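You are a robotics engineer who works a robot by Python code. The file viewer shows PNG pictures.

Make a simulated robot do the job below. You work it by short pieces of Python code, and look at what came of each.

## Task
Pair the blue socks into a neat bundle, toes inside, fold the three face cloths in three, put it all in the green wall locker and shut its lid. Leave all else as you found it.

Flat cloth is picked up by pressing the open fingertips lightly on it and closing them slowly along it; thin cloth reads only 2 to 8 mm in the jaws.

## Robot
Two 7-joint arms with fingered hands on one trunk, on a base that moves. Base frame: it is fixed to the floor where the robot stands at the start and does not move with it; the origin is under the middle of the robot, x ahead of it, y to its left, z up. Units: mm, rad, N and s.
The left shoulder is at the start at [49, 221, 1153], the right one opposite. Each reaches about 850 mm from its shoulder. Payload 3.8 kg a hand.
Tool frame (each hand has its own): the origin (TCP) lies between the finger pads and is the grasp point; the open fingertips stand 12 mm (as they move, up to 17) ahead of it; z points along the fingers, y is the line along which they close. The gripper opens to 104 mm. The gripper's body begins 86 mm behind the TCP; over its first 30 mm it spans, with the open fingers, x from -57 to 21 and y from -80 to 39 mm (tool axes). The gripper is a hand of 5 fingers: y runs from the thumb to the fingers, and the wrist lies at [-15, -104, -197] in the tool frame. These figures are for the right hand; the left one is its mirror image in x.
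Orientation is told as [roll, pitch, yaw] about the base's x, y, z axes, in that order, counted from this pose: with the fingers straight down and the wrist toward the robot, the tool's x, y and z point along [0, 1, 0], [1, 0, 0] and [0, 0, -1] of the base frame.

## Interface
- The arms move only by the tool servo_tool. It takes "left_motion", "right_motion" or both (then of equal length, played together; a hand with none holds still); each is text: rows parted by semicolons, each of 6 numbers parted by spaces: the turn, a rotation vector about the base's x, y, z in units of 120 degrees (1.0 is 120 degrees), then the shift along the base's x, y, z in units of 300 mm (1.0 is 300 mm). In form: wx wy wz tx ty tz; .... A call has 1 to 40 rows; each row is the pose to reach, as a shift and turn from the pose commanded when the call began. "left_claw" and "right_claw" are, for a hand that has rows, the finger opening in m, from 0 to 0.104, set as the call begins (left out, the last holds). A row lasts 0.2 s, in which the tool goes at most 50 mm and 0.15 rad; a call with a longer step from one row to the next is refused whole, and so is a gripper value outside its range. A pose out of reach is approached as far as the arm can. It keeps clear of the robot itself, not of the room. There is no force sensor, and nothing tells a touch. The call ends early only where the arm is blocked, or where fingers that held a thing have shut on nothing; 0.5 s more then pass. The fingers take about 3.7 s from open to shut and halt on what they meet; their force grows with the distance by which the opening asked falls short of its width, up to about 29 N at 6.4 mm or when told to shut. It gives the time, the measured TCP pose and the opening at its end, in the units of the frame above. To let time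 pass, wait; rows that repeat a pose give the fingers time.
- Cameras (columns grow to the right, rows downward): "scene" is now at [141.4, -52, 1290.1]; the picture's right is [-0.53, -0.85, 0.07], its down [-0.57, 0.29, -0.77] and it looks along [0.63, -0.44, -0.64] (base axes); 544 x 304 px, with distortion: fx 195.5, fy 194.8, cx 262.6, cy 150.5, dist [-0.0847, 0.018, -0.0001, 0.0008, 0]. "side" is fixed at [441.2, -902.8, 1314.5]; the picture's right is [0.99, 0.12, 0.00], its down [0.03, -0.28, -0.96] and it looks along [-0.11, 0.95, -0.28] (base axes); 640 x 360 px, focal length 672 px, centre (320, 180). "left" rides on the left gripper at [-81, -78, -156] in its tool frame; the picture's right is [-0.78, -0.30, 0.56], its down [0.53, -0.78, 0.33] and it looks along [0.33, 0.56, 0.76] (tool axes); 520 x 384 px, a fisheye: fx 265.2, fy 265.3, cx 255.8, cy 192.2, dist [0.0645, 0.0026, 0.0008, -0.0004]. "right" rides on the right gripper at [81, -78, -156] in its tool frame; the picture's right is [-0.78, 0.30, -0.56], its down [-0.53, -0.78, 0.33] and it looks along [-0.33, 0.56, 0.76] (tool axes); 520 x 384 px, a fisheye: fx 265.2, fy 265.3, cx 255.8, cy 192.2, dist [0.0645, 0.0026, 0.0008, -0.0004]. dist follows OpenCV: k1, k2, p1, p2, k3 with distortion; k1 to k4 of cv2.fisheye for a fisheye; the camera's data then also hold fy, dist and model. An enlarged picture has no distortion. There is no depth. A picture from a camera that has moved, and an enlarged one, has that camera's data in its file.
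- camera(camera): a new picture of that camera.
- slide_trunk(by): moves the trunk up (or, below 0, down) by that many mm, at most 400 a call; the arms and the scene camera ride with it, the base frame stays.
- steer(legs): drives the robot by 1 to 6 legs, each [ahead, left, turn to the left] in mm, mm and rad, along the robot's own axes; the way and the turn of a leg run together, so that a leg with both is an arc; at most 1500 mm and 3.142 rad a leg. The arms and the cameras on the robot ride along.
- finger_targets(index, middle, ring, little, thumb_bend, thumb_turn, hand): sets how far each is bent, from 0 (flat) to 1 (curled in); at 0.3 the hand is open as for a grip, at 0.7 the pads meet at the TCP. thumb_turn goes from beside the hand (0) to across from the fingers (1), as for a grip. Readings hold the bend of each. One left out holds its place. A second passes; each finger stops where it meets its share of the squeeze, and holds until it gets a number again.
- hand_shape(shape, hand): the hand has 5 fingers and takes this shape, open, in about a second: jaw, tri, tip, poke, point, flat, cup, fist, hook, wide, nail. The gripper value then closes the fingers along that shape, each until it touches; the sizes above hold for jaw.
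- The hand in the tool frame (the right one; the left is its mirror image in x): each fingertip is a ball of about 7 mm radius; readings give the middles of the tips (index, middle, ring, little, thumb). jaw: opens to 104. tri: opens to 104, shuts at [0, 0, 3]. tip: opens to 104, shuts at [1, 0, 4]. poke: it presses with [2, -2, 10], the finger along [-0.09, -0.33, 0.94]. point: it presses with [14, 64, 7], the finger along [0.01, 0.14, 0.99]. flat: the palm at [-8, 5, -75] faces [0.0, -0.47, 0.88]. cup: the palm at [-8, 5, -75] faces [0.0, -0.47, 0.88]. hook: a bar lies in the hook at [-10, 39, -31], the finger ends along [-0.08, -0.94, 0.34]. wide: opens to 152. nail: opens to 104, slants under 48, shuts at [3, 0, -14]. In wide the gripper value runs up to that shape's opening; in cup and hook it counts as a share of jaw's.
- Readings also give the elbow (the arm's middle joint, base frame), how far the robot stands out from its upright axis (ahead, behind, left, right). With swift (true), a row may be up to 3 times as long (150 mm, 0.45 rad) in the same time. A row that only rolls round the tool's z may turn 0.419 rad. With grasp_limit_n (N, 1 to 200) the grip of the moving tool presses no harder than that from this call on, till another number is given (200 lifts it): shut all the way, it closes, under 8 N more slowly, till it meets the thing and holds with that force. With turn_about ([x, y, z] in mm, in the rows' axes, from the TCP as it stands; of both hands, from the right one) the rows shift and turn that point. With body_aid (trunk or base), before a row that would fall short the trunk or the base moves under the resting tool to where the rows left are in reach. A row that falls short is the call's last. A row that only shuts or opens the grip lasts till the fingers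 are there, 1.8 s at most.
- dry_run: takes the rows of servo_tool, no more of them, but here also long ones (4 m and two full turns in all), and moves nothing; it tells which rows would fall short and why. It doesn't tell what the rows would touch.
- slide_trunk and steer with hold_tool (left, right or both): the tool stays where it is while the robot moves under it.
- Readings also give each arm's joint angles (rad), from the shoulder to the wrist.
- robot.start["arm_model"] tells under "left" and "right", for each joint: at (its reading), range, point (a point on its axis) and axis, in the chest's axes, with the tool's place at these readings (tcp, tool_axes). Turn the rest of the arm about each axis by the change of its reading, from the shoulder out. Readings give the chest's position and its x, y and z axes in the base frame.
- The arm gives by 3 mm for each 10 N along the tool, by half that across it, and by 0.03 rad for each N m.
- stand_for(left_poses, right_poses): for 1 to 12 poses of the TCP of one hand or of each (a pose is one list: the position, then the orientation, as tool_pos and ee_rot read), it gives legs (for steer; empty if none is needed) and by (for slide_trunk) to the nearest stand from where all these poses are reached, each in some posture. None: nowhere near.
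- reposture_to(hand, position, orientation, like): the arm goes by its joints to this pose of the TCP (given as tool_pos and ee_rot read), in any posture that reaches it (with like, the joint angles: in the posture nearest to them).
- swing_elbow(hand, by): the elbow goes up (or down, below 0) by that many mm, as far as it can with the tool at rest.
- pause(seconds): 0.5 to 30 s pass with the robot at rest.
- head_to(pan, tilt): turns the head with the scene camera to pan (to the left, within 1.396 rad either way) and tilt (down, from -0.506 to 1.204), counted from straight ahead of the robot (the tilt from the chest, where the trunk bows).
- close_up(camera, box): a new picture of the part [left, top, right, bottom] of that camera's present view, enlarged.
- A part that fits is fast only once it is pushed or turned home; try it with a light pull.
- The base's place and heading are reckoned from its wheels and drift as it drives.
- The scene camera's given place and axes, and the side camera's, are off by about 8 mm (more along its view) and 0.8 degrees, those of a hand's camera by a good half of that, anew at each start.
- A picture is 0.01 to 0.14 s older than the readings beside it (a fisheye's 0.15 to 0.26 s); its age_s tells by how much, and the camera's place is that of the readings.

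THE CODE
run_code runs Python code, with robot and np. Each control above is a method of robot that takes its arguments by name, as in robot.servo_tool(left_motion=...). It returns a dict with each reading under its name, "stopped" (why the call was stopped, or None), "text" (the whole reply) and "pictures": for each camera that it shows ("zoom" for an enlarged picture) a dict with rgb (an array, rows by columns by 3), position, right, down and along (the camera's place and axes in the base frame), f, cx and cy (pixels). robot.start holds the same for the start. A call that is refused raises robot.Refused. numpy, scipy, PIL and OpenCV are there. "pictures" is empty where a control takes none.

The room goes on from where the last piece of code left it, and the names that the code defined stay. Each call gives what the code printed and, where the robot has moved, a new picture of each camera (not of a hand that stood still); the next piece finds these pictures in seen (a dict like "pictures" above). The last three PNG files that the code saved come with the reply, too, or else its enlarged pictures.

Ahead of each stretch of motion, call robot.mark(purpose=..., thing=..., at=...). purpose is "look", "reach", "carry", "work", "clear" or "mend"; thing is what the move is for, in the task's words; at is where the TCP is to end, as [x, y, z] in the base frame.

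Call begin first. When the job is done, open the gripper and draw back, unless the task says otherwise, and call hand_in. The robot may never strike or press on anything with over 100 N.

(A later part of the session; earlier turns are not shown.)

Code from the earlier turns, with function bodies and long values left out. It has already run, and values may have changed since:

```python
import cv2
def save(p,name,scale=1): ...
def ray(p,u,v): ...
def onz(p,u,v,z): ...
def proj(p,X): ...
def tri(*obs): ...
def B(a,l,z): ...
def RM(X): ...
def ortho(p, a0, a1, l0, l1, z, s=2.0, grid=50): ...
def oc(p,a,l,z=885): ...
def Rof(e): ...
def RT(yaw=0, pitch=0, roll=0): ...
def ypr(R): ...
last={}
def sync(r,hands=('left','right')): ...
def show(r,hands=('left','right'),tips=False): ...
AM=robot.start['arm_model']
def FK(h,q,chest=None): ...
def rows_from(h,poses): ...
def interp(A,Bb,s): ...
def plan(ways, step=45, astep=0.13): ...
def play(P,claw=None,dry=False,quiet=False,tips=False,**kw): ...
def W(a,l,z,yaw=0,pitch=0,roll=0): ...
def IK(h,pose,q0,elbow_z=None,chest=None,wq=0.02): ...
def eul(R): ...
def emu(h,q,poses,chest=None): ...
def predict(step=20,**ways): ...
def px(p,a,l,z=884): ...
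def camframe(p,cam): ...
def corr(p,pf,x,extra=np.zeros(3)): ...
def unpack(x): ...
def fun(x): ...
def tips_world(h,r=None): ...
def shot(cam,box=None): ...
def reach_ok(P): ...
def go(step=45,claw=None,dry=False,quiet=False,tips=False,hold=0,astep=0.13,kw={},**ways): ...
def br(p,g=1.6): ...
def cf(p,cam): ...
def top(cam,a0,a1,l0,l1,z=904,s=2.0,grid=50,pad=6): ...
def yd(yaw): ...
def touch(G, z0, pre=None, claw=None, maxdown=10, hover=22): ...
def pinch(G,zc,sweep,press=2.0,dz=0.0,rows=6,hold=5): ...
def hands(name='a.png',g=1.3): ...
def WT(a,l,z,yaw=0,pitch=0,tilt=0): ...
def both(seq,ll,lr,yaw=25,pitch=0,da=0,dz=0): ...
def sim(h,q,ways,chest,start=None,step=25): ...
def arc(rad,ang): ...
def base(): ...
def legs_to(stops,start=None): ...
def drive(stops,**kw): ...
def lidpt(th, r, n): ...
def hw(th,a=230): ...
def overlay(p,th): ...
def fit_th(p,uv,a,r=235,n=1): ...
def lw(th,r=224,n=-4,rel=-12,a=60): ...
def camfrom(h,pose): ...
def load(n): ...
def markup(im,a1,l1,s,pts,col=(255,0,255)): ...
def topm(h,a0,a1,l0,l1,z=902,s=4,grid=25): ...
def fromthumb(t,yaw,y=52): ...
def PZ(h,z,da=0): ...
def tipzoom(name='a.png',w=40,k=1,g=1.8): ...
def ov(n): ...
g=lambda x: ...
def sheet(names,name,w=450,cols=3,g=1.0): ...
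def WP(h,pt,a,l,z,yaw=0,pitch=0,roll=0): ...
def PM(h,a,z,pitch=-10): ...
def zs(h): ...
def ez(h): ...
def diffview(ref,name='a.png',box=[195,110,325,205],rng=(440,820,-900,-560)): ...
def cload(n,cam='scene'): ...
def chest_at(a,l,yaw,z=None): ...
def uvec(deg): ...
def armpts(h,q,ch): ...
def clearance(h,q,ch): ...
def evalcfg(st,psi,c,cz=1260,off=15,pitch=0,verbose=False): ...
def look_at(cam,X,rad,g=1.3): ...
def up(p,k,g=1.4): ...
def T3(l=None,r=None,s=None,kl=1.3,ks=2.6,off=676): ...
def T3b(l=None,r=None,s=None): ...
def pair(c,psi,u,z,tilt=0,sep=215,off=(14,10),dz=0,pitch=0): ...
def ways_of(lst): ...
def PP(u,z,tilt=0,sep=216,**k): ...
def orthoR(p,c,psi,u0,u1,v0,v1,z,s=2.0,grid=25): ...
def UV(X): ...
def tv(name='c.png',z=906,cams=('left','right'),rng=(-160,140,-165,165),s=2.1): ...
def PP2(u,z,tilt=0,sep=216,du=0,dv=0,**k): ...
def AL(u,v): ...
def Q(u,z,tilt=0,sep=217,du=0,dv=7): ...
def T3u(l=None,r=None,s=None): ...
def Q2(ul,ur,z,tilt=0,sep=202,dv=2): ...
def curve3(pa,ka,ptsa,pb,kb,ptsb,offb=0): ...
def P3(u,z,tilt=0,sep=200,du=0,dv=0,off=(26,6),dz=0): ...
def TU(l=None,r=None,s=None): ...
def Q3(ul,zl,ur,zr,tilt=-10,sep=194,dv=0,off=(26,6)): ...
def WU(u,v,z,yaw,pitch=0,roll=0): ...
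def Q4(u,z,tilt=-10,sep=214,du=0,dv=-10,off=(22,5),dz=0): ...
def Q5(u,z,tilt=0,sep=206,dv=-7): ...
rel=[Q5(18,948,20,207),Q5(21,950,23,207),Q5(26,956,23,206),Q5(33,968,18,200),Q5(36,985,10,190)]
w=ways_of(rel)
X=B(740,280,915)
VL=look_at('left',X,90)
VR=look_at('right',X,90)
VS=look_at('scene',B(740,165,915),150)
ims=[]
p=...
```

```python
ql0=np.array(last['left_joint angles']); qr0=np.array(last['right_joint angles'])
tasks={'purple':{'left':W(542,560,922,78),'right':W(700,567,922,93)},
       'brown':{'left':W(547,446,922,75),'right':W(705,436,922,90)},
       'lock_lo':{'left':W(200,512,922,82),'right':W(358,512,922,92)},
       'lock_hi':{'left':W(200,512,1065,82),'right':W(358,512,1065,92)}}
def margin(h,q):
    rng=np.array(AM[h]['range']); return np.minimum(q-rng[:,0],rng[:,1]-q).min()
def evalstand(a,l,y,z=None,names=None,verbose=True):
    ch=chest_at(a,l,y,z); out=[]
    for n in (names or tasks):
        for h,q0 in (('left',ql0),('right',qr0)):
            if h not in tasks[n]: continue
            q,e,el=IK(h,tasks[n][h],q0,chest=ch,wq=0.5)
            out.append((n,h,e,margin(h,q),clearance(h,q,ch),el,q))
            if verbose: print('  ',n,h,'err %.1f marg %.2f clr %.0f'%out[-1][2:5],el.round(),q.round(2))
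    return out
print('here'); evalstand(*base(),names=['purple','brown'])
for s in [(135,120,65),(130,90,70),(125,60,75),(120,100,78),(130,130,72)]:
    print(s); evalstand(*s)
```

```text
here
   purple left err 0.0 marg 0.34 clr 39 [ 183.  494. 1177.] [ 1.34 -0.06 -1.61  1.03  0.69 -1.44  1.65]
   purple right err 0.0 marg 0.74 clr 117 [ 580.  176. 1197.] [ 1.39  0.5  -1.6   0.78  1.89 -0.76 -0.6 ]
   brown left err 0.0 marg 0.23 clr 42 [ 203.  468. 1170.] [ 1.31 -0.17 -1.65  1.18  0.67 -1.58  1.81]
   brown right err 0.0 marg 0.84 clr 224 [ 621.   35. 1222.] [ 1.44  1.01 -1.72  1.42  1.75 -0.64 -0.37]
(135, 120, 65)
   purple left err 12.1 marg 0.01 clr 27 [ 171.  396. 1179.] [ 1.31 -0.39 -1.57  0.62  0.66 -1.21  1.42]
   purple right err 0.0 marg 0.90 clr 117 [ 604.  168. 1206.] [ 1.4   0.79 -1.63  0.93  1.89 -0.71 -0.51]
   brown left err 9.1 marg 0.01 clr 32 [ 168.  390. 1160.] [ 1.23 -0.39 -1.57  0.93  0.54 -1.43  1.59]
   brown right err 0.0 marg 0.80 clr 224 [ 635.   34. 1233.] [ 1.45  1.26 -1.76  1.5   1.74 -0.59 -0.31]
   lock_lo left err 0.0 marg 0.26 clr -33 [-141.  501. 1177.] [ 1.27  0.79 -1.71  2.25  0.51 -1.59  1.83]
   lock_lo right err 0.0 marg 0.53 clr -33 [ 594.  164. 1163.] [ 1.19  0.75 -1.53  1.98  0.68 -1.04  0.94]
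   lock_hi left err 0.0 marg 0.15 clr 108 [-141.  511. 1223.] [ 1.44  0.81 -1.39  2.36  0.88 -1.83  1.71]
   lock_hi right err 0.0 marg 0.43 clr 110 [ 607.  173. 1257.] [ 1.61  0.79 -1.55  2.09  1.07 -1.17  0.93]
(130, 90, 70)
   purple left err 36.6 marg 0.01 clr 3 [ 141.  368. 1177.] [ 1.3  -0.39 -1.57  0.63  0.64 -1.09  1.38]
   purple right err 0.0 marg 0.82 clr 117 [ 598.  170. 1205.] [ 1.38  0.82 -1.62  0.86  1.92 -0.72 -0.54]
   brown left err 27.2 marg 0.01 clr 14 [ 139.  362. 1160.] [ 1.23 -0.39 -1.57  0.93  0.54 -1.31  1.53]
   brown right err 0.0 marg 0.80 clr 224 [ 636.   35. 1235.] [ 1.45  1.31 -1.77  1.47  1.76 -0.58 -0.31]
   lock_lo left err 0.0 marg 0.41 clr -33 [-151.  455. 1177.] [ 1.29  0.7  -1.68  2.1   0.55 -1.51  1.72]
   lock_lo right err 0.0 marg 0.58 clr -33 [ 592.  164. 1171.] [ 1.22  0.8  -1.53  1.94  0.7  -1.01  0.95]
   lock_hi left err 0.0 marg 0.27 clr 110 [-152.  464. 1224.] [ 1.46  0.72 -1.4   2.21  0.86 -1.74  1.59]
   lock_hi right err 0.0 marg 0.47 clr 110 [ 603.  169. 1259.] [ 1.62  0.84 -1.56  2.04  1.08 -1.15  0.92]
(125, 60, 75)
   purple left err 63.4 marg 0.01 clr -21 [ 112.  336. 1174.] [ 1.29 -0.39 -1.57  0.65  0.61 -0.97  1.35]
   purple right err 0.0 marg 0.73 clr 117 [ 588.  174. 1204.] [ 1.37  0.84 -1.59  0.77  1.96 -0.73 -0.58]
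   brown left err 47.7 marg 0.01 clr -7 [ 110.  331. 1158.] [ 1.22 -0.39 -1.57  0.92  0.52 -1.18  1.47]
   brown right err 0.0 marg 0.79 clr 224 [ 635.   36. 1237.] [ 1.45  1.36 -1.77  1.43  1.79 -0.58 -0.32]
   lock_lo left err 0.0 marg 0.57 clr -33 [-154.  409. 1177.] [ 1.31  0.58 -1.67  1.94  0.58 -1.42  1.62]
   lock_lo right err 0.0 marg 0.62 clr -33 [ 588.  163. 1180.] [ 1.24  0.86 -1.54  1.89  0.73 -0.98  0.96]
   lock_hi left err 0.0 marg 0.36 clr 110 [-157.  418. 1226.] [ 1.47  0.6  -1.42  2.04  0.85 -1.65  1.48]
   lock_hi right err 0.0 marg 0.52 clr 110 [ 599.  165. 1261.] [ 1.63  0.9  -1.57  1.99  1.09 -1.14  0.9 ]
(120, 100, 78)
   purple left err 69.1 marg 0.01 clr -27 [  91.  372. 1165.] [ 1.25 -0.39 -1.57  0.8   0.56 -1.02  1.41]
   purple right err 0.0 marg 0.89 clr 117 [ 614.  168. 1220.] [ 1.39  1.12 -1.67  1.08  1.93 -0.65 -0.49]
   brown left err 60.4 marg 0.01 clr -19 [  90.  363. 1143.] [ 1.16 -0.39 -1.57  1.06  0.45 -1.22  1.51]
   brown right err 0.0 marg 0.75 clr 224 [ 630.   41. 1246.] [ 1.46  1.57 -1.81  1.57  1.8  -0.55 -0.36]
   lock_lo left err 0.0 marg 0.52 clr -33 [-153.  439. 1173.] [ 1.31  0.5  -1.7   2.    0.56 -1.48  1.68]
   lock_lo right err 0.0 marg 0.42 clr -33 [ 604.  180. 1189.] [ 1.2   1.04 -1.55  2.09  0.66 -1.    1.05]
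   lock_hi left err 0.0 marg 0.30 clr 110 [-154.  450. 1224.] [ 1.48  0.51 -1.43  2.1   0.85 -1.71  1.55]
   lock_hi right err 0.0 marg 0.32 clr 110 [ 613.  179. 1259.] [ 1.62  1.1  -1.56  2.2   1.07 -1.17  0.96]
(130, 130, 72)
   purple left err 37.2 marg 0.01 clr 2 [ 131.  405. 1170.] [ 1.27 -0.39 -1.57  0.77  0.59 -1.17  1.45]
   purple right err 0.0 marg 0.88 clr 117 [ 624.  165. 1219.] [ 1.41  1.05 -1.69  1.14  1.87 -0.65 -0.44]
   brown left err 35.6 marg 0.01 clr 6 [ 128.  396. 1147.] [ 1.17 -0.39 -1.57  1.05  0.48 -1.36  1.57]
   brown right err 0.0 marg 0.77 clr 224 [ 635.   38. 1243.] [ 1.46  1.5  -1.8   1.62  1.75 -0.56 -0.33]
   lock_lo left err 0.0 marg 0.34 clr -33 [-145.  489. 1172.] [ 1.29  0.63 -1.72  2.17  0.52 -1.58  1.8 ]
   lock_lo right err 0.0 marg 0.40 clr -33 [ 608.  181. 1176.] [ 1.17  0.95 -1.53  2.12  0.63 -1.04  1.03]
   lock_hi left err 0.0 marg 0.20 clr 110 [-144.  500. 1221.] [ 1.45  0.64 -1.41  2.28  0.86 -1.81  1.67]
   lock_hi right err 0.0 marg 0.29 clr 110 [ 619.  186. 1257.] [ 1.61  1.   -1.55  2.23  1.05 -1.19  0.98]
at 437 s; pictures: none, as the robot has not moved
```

```python
def clearance2(h,q,ch):
    S,E,Wr,T=armpts(h,q,ch); best=1e9
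    for A_,B_,rad in ((S,E,50),(E,Wr,45),(Wr,Wr+(T-Wr)*0.2,48)):
        for t in np.linspace(0,1,9):
            x=A_+(B_-A_)*t
            def dbox(lo,hi): return np.linalg.norm(np.maximum(0,np.maximum(np.array(lo)-x,x-np.array(hi))))
            d=min(685-x[1],1075-x[0],dbox([-2,626,985],[440,640,1232]),dbox([-2,401,885],[440,685,990]))
            best=min(best,d-rad)
    return best
clearance_old=clearance; clearance=clearance2
tasks['lock_lo']={'left':W(205,512,922,78,5),'right':W(362,512,922,90,5)}
tasks['lock_hi']={'left':W(205,505,1055,78,5),'right':W(362,505,1055,90,5)}
tasks['pink']={'left':W(724,245,922,-2,0),'right':W(726,85,922,8,0)}
tasks['sock']={'left':W(575,225,925,0,0),'right':W(575,215,925,20,0)}
for a,l,y in [(143,152,52.7),(140,110,55),(140,80,52),(140,50,50),(150,100,45),(150,60,42),(160,90,38)]:
    o=evalstand(a,l,y,verbose=False)
    print((a,l,y),' | '.join('%s %s e%.0f m%.2f c%.0f'%(n[:7],h[0],e,m,c) for n,h,e,m,c,el,q in o))
```

```text
(143, 152, 52.7) purple l e0 m0.34 c68 | purple r e0 m0.74 c153 | brown l e0 m0.23 c73 | brown r e0 m0.84 c247 | lock_lo l e0 m0.06 c49 | lock_lo r e0 m0.63 c49 | lock_hi l e16 m0.01 c128 | lock_hi r e0 m0.52 c142 | pink l e66 m0.01 c99 | pink r e0 m0.28 c359 | sock l e0 m0.13 c122 | sock r e10 m0.01 c198
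(140, 110, 55) purple l e0 m0.26 c68 | purple r e0 m0.33 c153 | brown l e0 m0.22 c73 | brown r e0 m0.85 c247 | lock_lo l e0 m0.18 c49 | lock_lo r e0 m0.78 c49 | lock_hi l e0 m0.06 c95 | lock_hi r e0 m0.66 c142 | pink l e67 m0.01 c111 | pink r e0 m0.29 c359 | sock l e0 m0.17 c126 | sock r e0 m0.04 c204
(140, 80, 52) purple l e0 m0.34 c68 | purple r e23 m0.16 c174 | brown l e0 m0.32 c73 | brown r e0 m0.89 c247 | lock_lo l e0 m0.21 c49 | lock_lo r e0 m0.70 c49 | lock_hi l e0 m0.09 c114 | lock_hi r e0 m0.74 c142 | pink l e51 m0.01 c127 | pink r e0 m0.34 c359 | sock l e0 m0.29 c128 | sock r e0 m0.15 c204
(140, 50, 50) purple l e0 m0.39 c68 | purple r e46 m0.16 c196 | brown l e0 m0.39 c73 | brown r e0 m0.84 c247 | lock_lo l e0 m0.26 c49 | lock_lo r e0 m0.55 c49 | lock_hi l e0 m0.14 c133 | lock_hi r e0 m0.60 c142 | pink l e40 m0.01 c141 | pink r e0 m0.40 c359 | sock l e0 m0.38 c131 | sock r e0 m0.25 c204
(150, 100, 45) purple l e0 m0.58 c68 | purple r e27 m0.16 c177 | brown l e0 m0.42 c73 | brown r e0 m0.90 c247 | lock_lo l e0 m0.05 c49 | lock_lo r e0 m0.58 c49 | lock_hi l e18 m0.01 c115 | lock_hi r e0 m0.63 c142 | pink l e21 m0.01 c135 | pink r e0 m0.37 c359 | sock l e0 m0.41 c124 | sock r e0 m0.16 c204
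(150, 60, 42) purple l e0 m0.63 c68 | purple r e58 m0.16 c193 | brown l e0 m0.46 c73 | brown r e0 m0.66 c247 | lock_lo l e0 m0.11 c49 | lock_lo r e0 m0.38 c49 | lock_hi l e7 m0.01 c123 | lock_hi r e0 m0.43 c142 | pink l e6 m0.01 c155 | pink r e0 m0.46 c359 | sock l e0 m0.55 c127 | sock r e0 m0.31 c204
(160, 90, 38) purple l e0 m0.53 c59 | purple r e47 m0.16 c193 | brown l e0 m0.37 c73 | brown r e0 m0.74 c247 | lock_lo l e9 m0.01 c46 | lock_lo r e0 m0.38 c49 | lock_hi l e37 m0.01 c80 | lock_hi r e0 m0.43 c142 | pink l e0 m0.13 c136 | pink r e0 m0.43 c359 | sock l e0 m0.59 c105 | sock r e0 m0.26 c204
at 437 s; pictures: none, as the robot has not moved
```

```python
PL=(541,560.5); PR=(699,567); YL,YR=84,93
Lw=[W(542,505,990,76,6),W(PL[0],PL[1]-6,975,YL,1),W(*PL,950,YL,0)]
Rw=[W(718,500,990,92,6),W(PR[0]+2,PR[1]-6,975,YR,1),W(*PR,950,YR,0)]
predict(left=Lw+[W(*PL,923,YL,0)],right=Rw+[W(*PR,923,YR,0)])
robot.mark(purpose='reach',thing='purple face cloth (folded)',at=list(B(*PR,923)))
r=go(left=Lw,right=Rw,step=[16,16,9],claw=104,tips=True)
def tvR(a0,a1,l0,l1,z=908,s=2.0,name='a.png',cams=('left','right')):
    ims=[]
    for c in cams:
        p=shot(c) if c!='scene' else look_at('scene',B((a0+a1)/2,(l0+l1)/2,z),max(a1-a0,l1-l0)*0.6)
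        im=ortho(p,a0,a1,l0,l1,z,s,25)
        for h in ('left','right'):
            for X in tips_world(h):
                a_,l_,_=RM(X); cv2.circle(im,(int((l1-l_)*s),int((a1-a_)*s)),int(7*s),(0,255,255),1)
        ims.append(im)
    save(br({'rgb':np.hstack(ims)},1.3),name)
tvR(470,790,440,660,908,2.4)
```

```text
left end q [ 1.34 -0.11 -1.6   0.96  0.69 -1.49  1.72] elbow [ 192.  485. 1178.] min z 1178.0 l range 485.0 502.0 max q2 -0.05 q6 -1.61 q4 1.25
right end q [ 1.4   0.5  -1.61  0.79  1.89 -0.76 -0.6 ] elbow [ 580.  175. 1198.] min z 1198.0 l range 94.0 175.0 max q2 0.82 q6 -0.97 q4 1.14
t 440.1 stopped None
  left [541.1 559.1 950.6] ypr [84.   0.1  0. ] err [ 0.1 -1.4  0.6] w 99.2 elbow [ 189.  492. 1190.] q [ 1.37 -0.09 -1.57  1.02  0.71 -1.54  1.7 ]
    tips [[-5.8, 59.2, 3.6], [10.4, 59.6, 4.3], [28.5, 59.9, -0.7], [42.6, 56.4, -17.8], [0.4, -59.5, 2.7]] [0.3, 0.3, 0.3, 0.32, 0.33, 0.97]
  right [697.9 565.5 949.8] ypr [93.   0.2  0.1] err [-1.1 -1.5 -0.2] w 96.6 elbow [ 586.  167. 1209.] q [ 1.43  0.54 -1.58  0.86  1.83 -0.81 -0.53]
    tips [[6.1, 59.0, 3.2], [-11.0, 59.4, 4.1], [-28.1, 60.0, 0.1], [-42.9, 57.6, -18.3], [0.3, -60.1, 0.6]] [0.3, 0.3, 0.3, 0.3, 0.34, 0.97]
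at 440 s; pictures: scene, right, left, side, a.png
```

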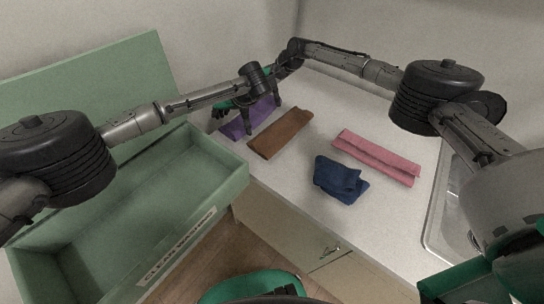

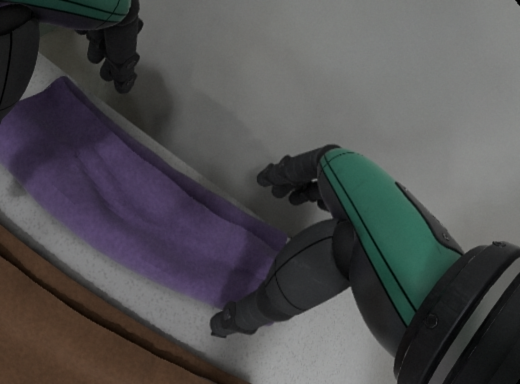

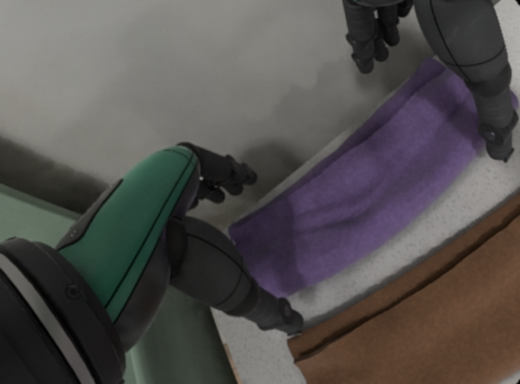

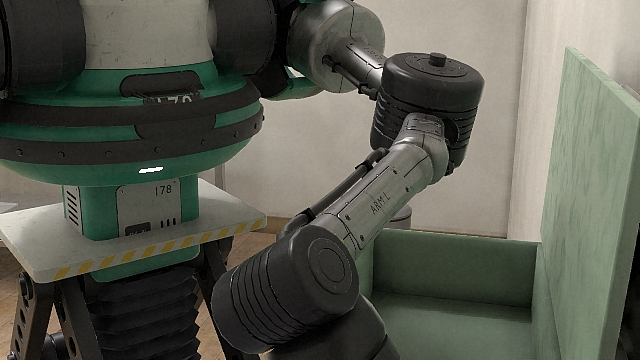

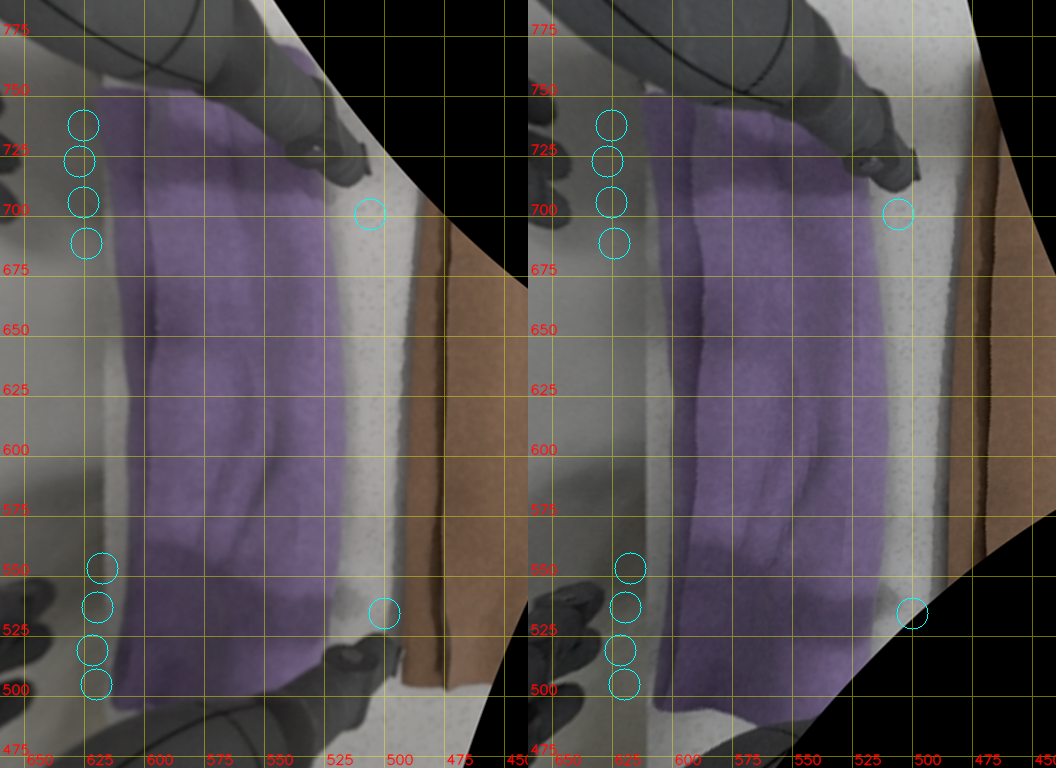

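```python
PL=(541,566); PR=(700,566)
r=go(left=[W(*PL,934,YL),W(*PL,923.5,YL)],right=[W(*PR,934,YR),W(*PR,923.5,YR)],step=[16,6],quiet=True)
show(r)
r=go(left=[W(*PL,923.5,YL)],right=[W(*PR,923.5,YR)],claw=28,hold=3,tips=True)
X=B(620,565,930)
VL=look_at('left',X,170); VR=look_at('right',X,170); VS=look_at('scene',X,170)
save(np.hstack([up(VL,1.3),up(VR,1.3)]),'b.png'); save(up(VS,2.4),'c.png')
```

```text
t 443.6 stopped None
  left [541.2 565.1 923.8] ypr [83.9  0.1  0. ] err [ 0.2 -0.9  0.3] w 99.2 elbow [ 191.  486. 1178.] q [ 1.33 -0.1  -1.59  0.96  0.69 -1.48  1.7 ]
  right [699.  564.9 923.5] ypr [93.   0.2  0.1] err [-1.  -1.1  0. ] w 96.6 elbow [ 582.  173. 1198.] q [ 1.4   0.51 -1.6   0.8   1.88 -0.77 -0.59]
t 446.2 stopped None
  left [540.9 565.1 924.5] ypr [84.   0.1 -0.1] err [-0.1 -0.9  1. ] w 17.8 elbow [ 191.  486. 1178.] q [ 1.33 -0.1  -1.59  0.96  0.69 -1.48  1.7 ]
    tips [[-6.2, 15.9, 3.6], [11.4, 15.3, 3.7], [28.2, 11.7, -0.7], [43.2, 12.7, -11.8], [-0.5, -15.5, 2.5]] [0.63, 0.64, 0.67, 0.67, 0.63, 1.0]
  right [698.9 564.9 924.1] ypr [93.   0.2  0.1] err [-1.1 -1.1  0.6] w 20.0 elbow [ 582.  173. 1199.] q [ 1.4   0.51 -1.6   0.8   1.88 -0.77 -0.59]
    tips [[6.0, 14.2, 3.5], [-11.3, 17.7, 3.0], [-27.8, 11.4, 0.5], [-43.1, 13.3, -12.2], [1.1, -16.3, 1.3]] [0.65, 0.63, 0.67, 0.67, 0.62, 1.0]
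at 447 s; pictures: scene, right, left, side, b.png, c.png
```

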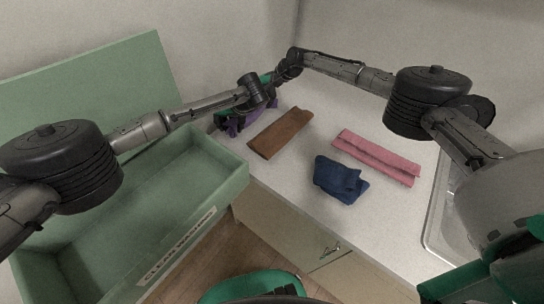

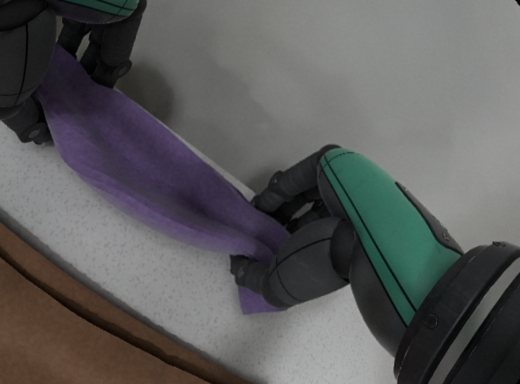

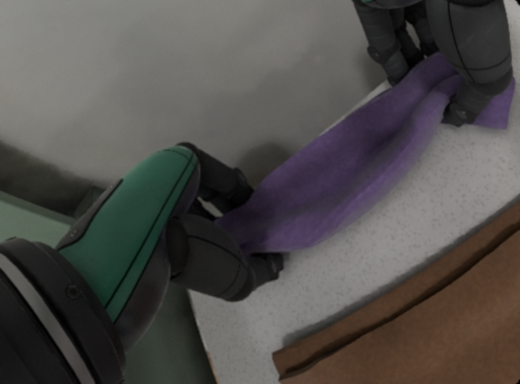

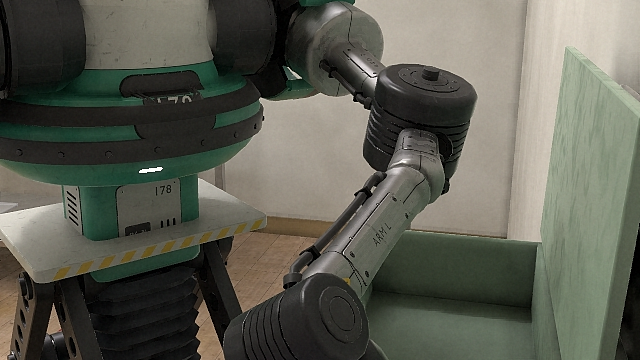

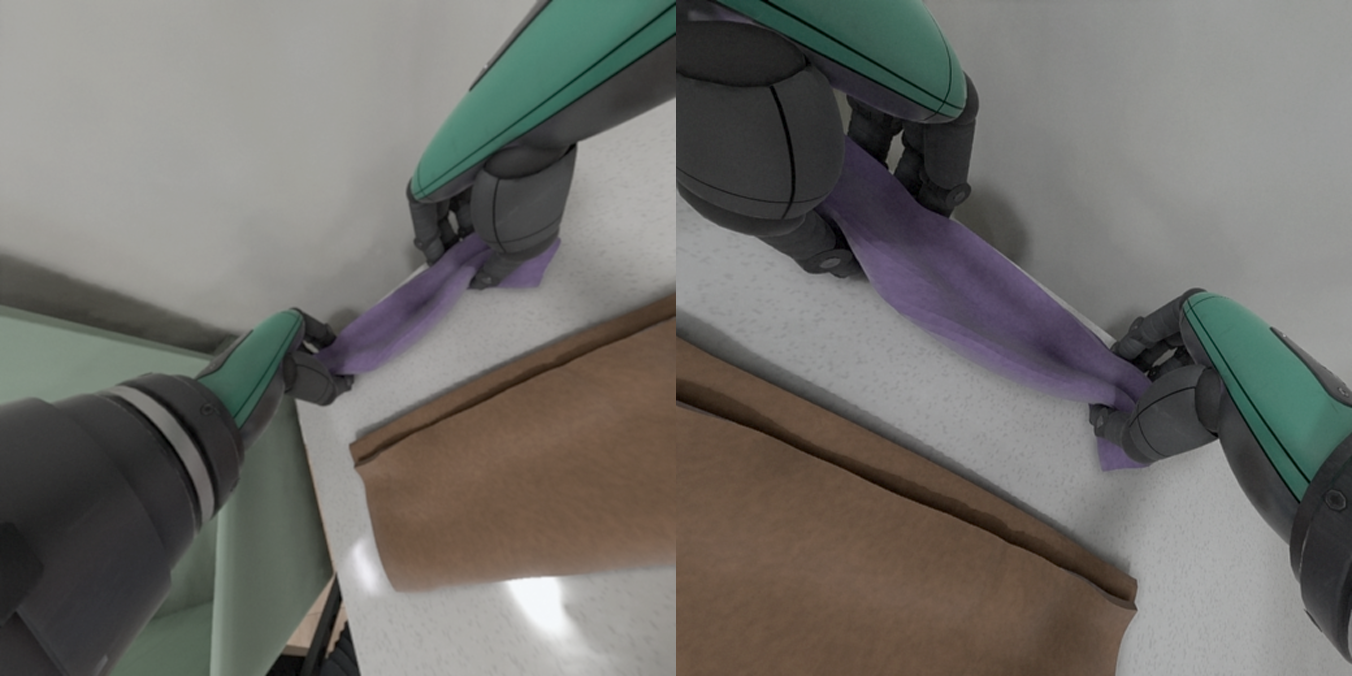

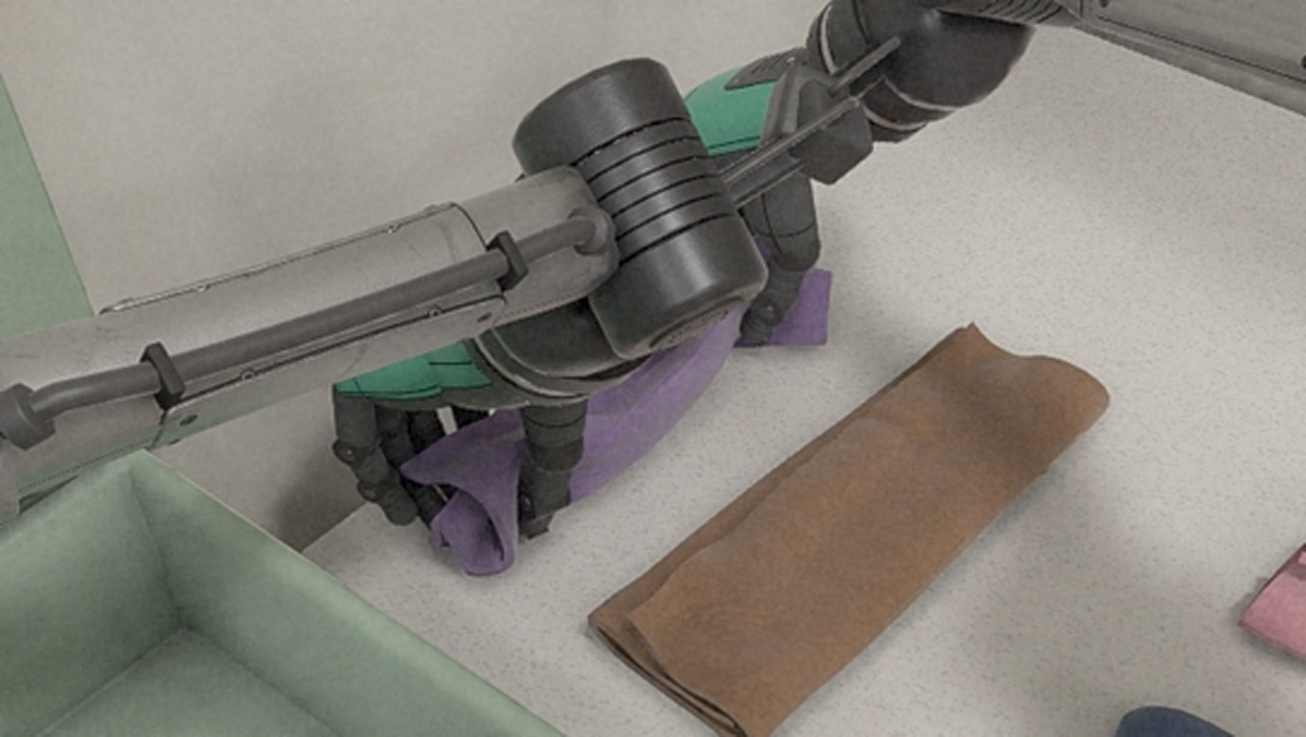

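```python
def H2(a,l,z,psi=92.5,sep=159,tilt=0,off=(8.5,0.5)):
    return pair((a,l),psi,0,z,tilt,sep,off)
cur=((PL[0]+PR[0])/2,566)
seq=[H2(cur[0],565,945,90,159,0,(6,3)),H2(612,555,1000,90,160,2,(8,2)),H2(595,545,1055,90,160,5,(12,1))]
w=ways_of(seq); predict(**w)
robot.mark(purpose='carry',thing='purple face cloth',at=list(B(362,512,925)))
r=go(step=[9,20,22],tips=True,**w)
X=B(595,545,1040)
VL=look_at('left',X,170); VR=look_at('right',X,170); VS=look_at('scene',X,170)
save(np.hstack([up(VL,1.3),up(VR,1.3)]),'b.png'); save(up(VS,2.4),'c.png')
```

```text
left end q [ 1.5   0.08 -1.42  1.31  0.86 -1.69  1.6 ] elbow [ 158.  531. 1229.] min z 1182.0 l range 487.0 531.0 max q2 0.08 q6 -1.69 q4 1.31
right end q [ 1.68  0.65 -1.68  1.12  1.78 -0.99 -0.24] elbow [ 602.  142. 1271.] min z 1203.0 l range 142.0 171.0 max q2 0.65 q6 -0.99 q4 1.12
t 448.9 stopped None
  left [ 514.2  543.9 1056. ] ypr [78.   4.9 -1.2] err [-0.8 -1.1  1. ] w 16.6 elbow [ 157.  532. 1233.] q [ 1.51  0.09 -1.43  1.32  0.87 -1.69  1.61]
    tips [[-6.2, 15.9, 3.6], [11.3, 13.6, 4.3], [27.7, 9.5, -0.7], [42.5, 12.1, -11.8], [-1.5, -17.5, 3.0]] [0.63, 0.65, 0.68, 0.68, 0.64, 1.0]
  right [ 674.1  543.1 1055.2] ypr [91.   5.   0.1] err [-0.9 -1.9  0.2] w 20.0 elbow [ 603.  140. 1270.] q [ 1.67  0.66 -1.66  1.13  1.76 -0.99 -0.24]
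    tips [[6.0, 14.2, 3.5], [-11.2, 16.5, 4.0], [-28.6, 11.0, 0.5], [-42.7, 12.2, -11.7], [0.3, -18.7, 2.8]] [0.65, 0.62, 0.67, 0.68, 0.62, 1.0]
at 449 s; pictures: scene, right, left, side, b.png, c.png
```

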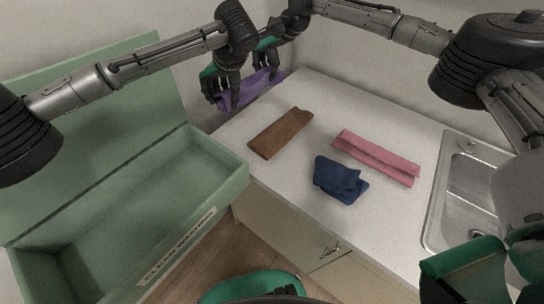

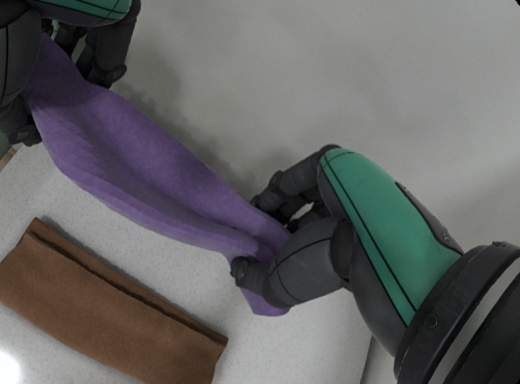

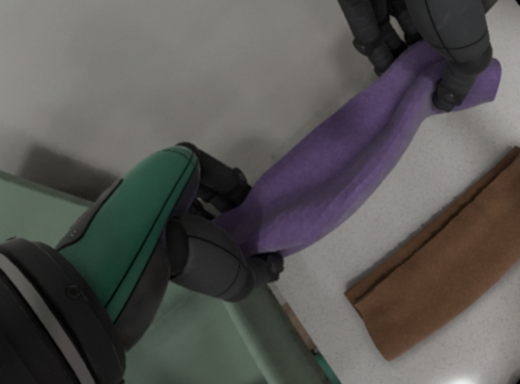

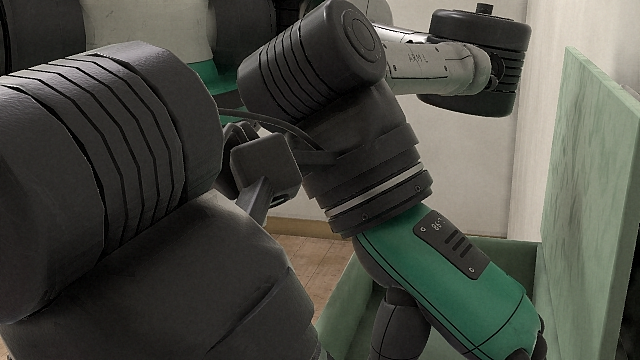

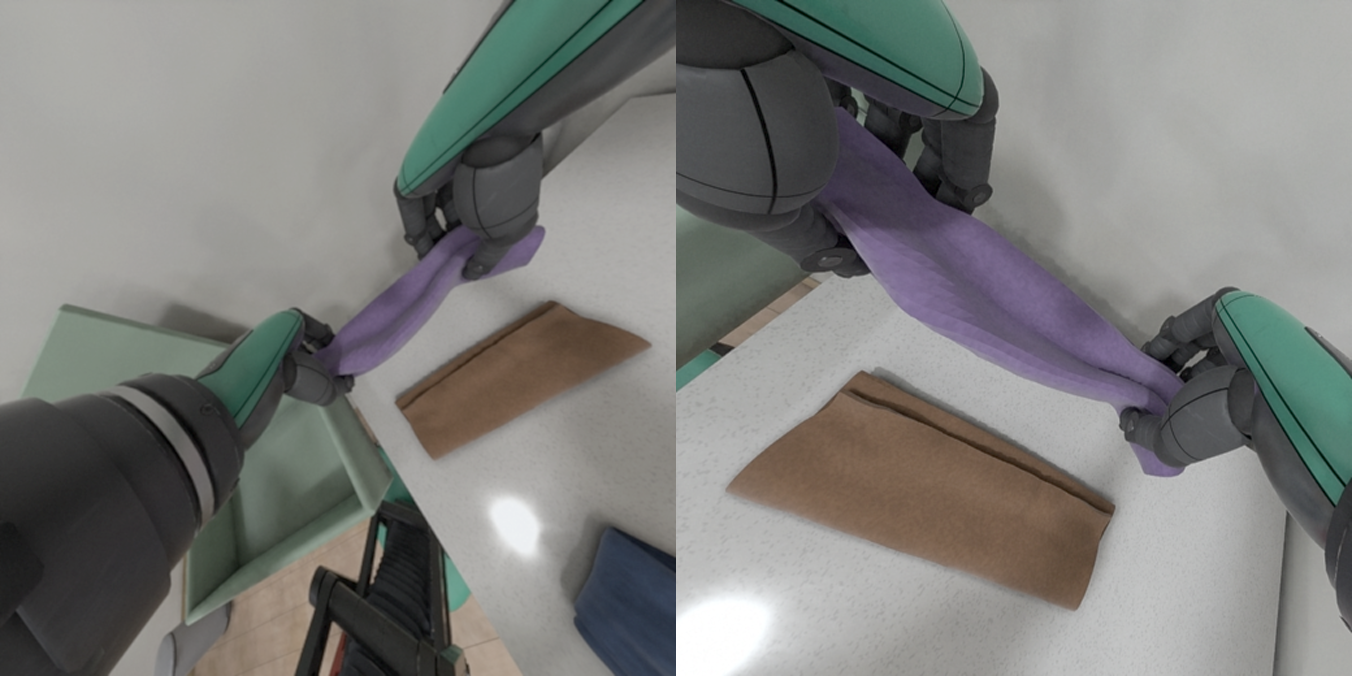

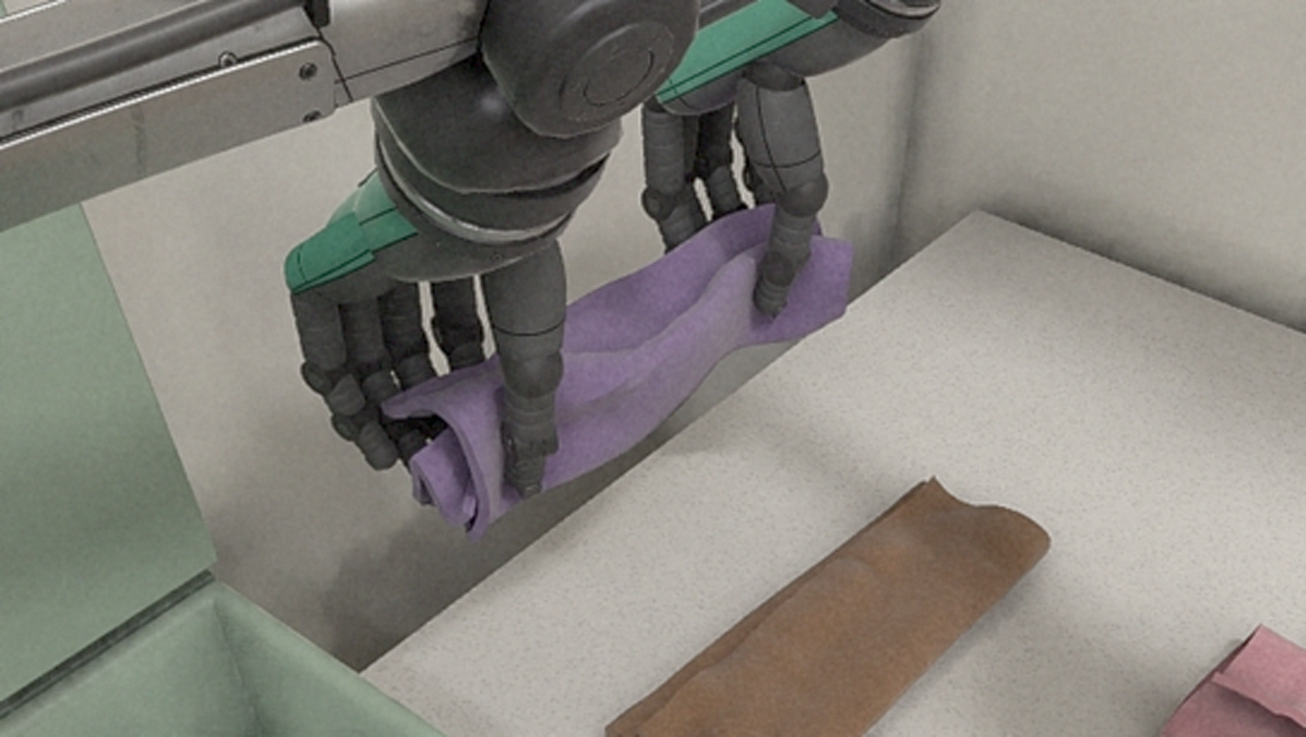

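```python
S1=(135,62,56)
tasks['lock_lo']={'left':W(202,512,922,78,5),'right':W(362,512,922,91,5)}
tasks['lock_hi']={'left':W(230,512,1040,76,6),'right':W(390,512,1040,91,6)}
evalstand(*S1,names=['brown','lock_lo','lock_hi'])
r=drive([S1])
p=look_at('scene',B(250,510,930),330)
save(up(p,2.2),'a.png')
```

```text
brown left err 0.0 marg 0.20 clr 73 [ 183.  375. 1179.] [ 1.33 -0.2  -1.62  0.92  0.69 -1.39  1.6 ]
   brown right err 0.0 marg 0.89 clr 247 [ 606.   37. 1211.] [ 1.41  0.78 -1.67  1.09  1.82 -0.68 -0.43]
   lock_lo left err 0.0 marg 0.32 clr 49 [-151.  466. 1198.] [ 1.25  1.06 -1.62  2.2   0.64 -1.41  1.66]
   lock_lo right err 0.0 marg 0.74 clr 49 [ 541.  146. 1193.] [ 1.39  0.34 -1.67  1.52  0.99 -0.95  0.75]
   lock_hi left err 0.0 marg 0.30 clr 119 [-130.  478. 1226.] [ 1.4   1.   -1.38  2.22  0.94 -1.62  1.51]
   lock_hi right err 0.0 marg 0.81 clr 132 [ 557.  138. 1276.] [ 1.69  0.41 -1.7   1.57  1.32 -1.03  0.65]
t 450.6 stopped None
  left [ 485.4  475.6 1055.4] ypr [81.2  4.9 -1.2] err [0. 0. 0.] w 16.6 elbow [ 129.  443. 1232.] q [ 1.51  0.08 -1.43  1.32  0.87 -1.69  1.61]
  right [ 644.4  484.8 1054.8] ypr [94.3  5.   0.3] err [0. 0. 0.] w 20.0 elbow [ 596.   78. 1269.] q [ 1.66  0.65 -1.66  1.12  1.76 -1.   -0.24]
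base [129.7  60.8  56. ] [700.0, 380.0, 310.0, 440.0]
at 451 s; pictures: scene, right, left, side, a.png
```

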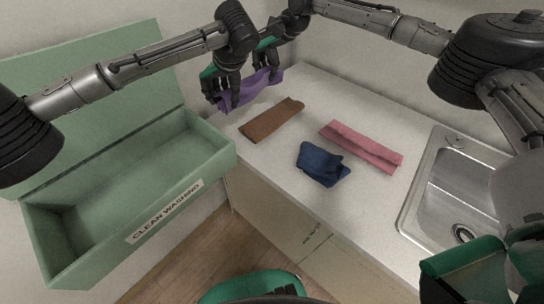

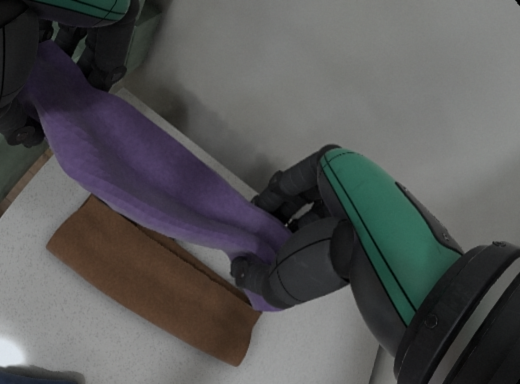

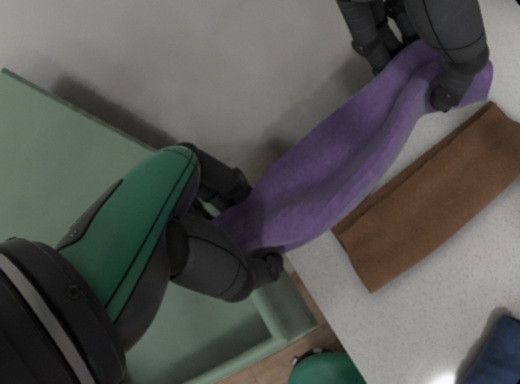

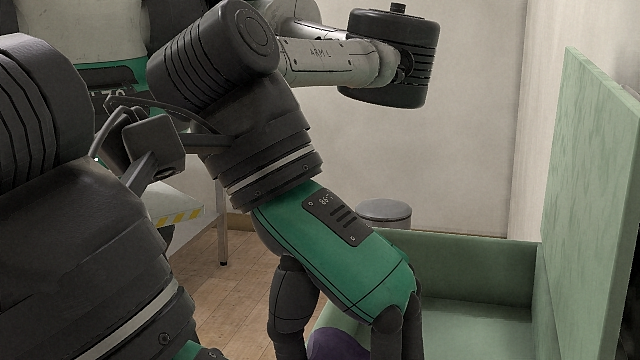

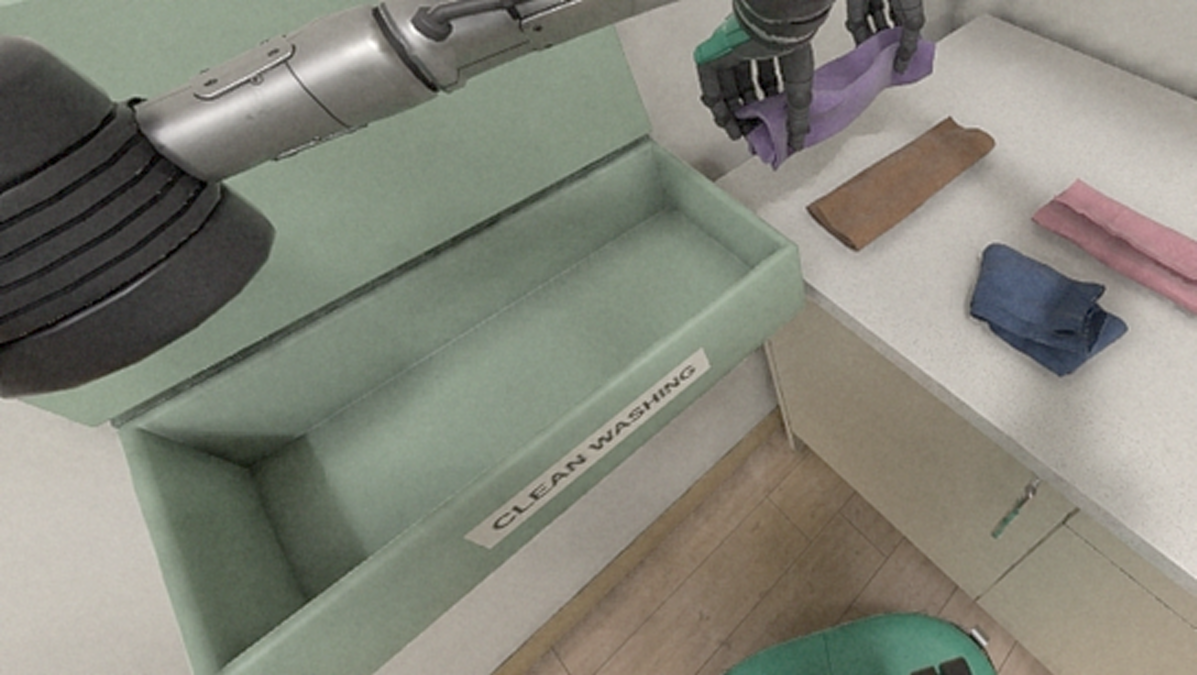

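```python
def lockov(p,k=1.0,box=(13,430,412,612,900,985)):
    im=up(p,k).copy(); a0,a1,l0,l1,z0,z1=box
    for z,col in ((z1,(255,0,0)),(z0,(0,0,255))):
        P=[B(a0,l0,z),B(a1,l0,z),B(a1,l1,z),B(a0,l1,z),B(a0,l0,z)]
        for i in range(4):
            X=np.linspace(P[i],P[i+1],30); ok=((X-p['position'])@p['along'])>5
            uv=proj(p,X)*k
            for j in range(29):
                if ok[j] and ok[j+1] and np.abs(uv[j:j+2]).max()<5000: cv2.line(im,tuple(int(x) for x in uv[j]),tuple(int(x) for x in uv[j+1]),col,1,cv2.LINE_AA)
    return im
save(lockov(p,2.2),'a.png'); save(lockov(shot('left'),2.2),'b.png')
ps=shot('side'); save(lockov(ps,1.8),'c.png')
```

```text
at 451 s; pictures: a.png, b.png, c.png
```

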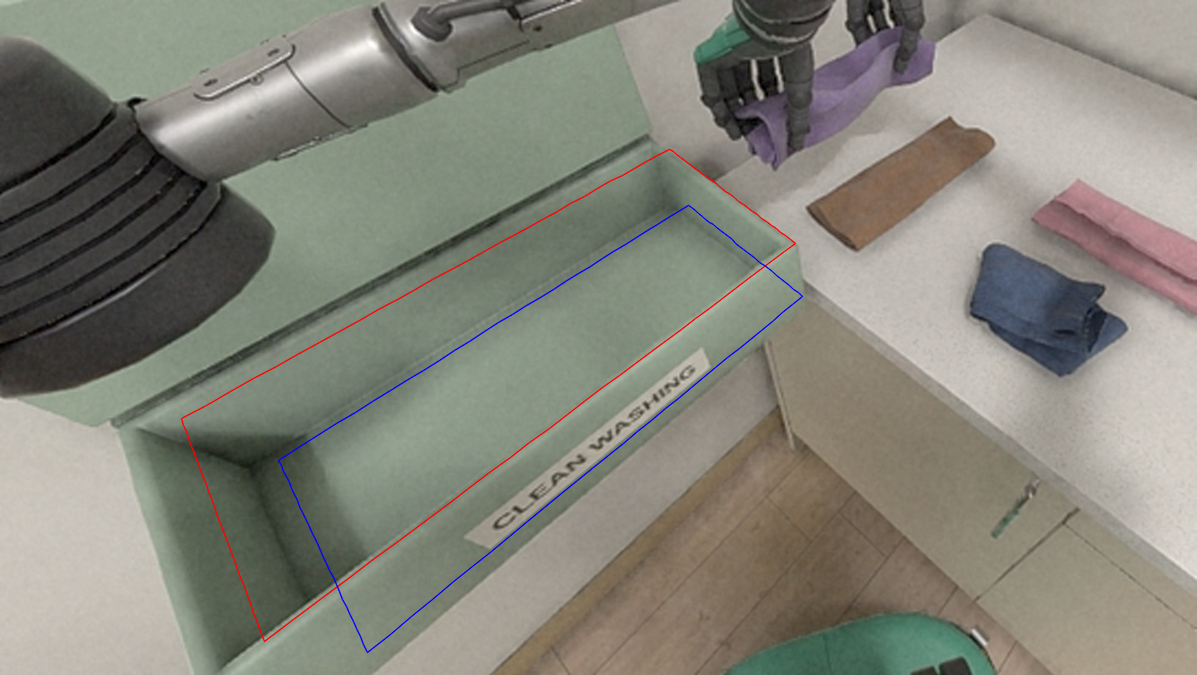

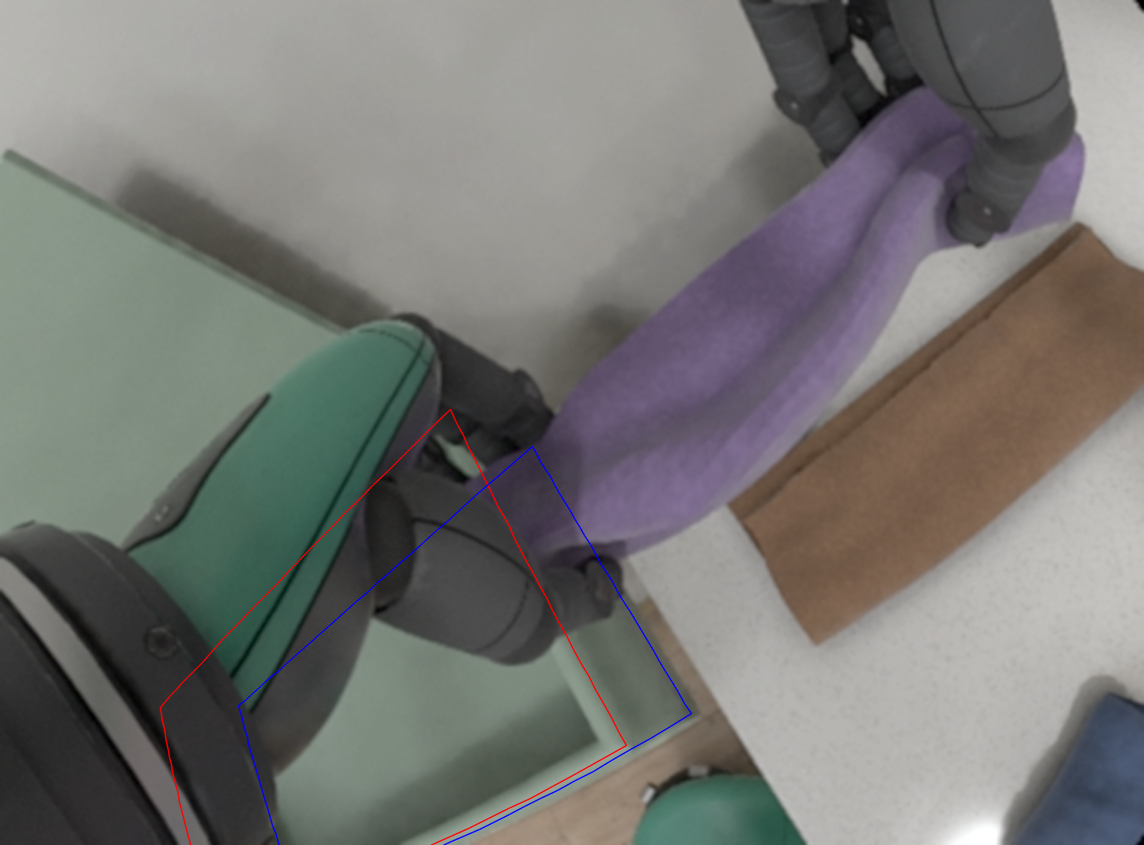

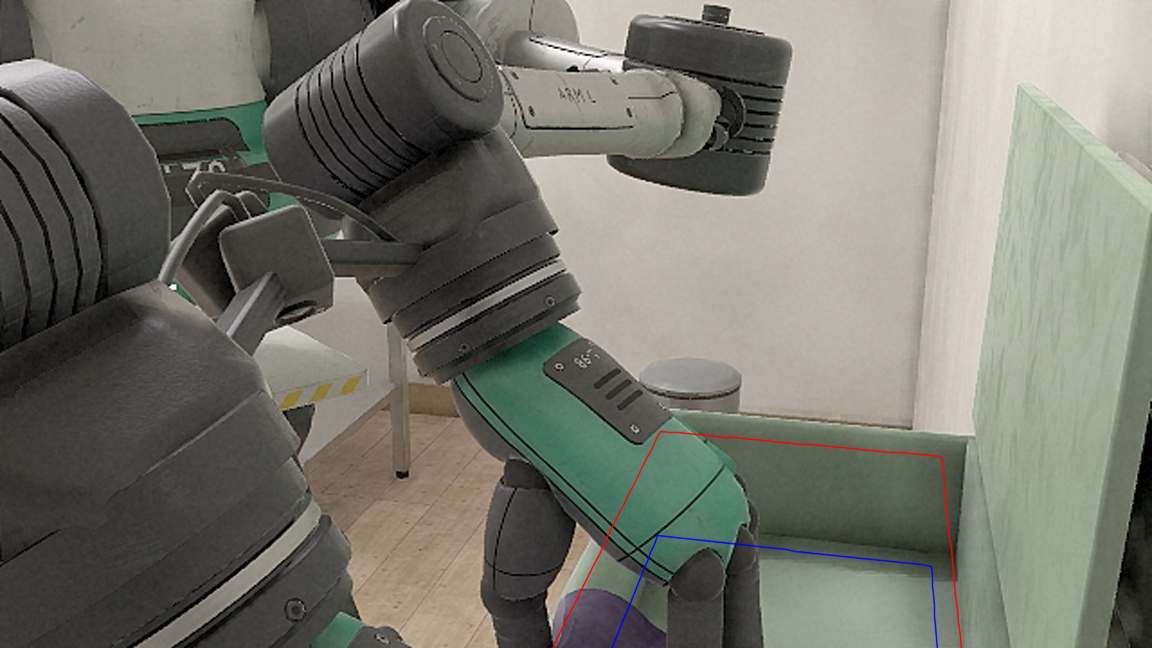

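```python
pS=look_at('scene',B(250,510,930),330); pL=shot('left')
z1=look_at('scene',B(415,520,950),130); z2=look_at('scene',B(0,520,950),140); z3=look_at('left',B(415,430,970),80)
save(up(z1,2.2),'a.png'); save(up(z2,2.2),'b.png'); save(up(z3,1.6),'c.png')
```

```text
at 451 s; pictures: a.png, b.png, c.png
```

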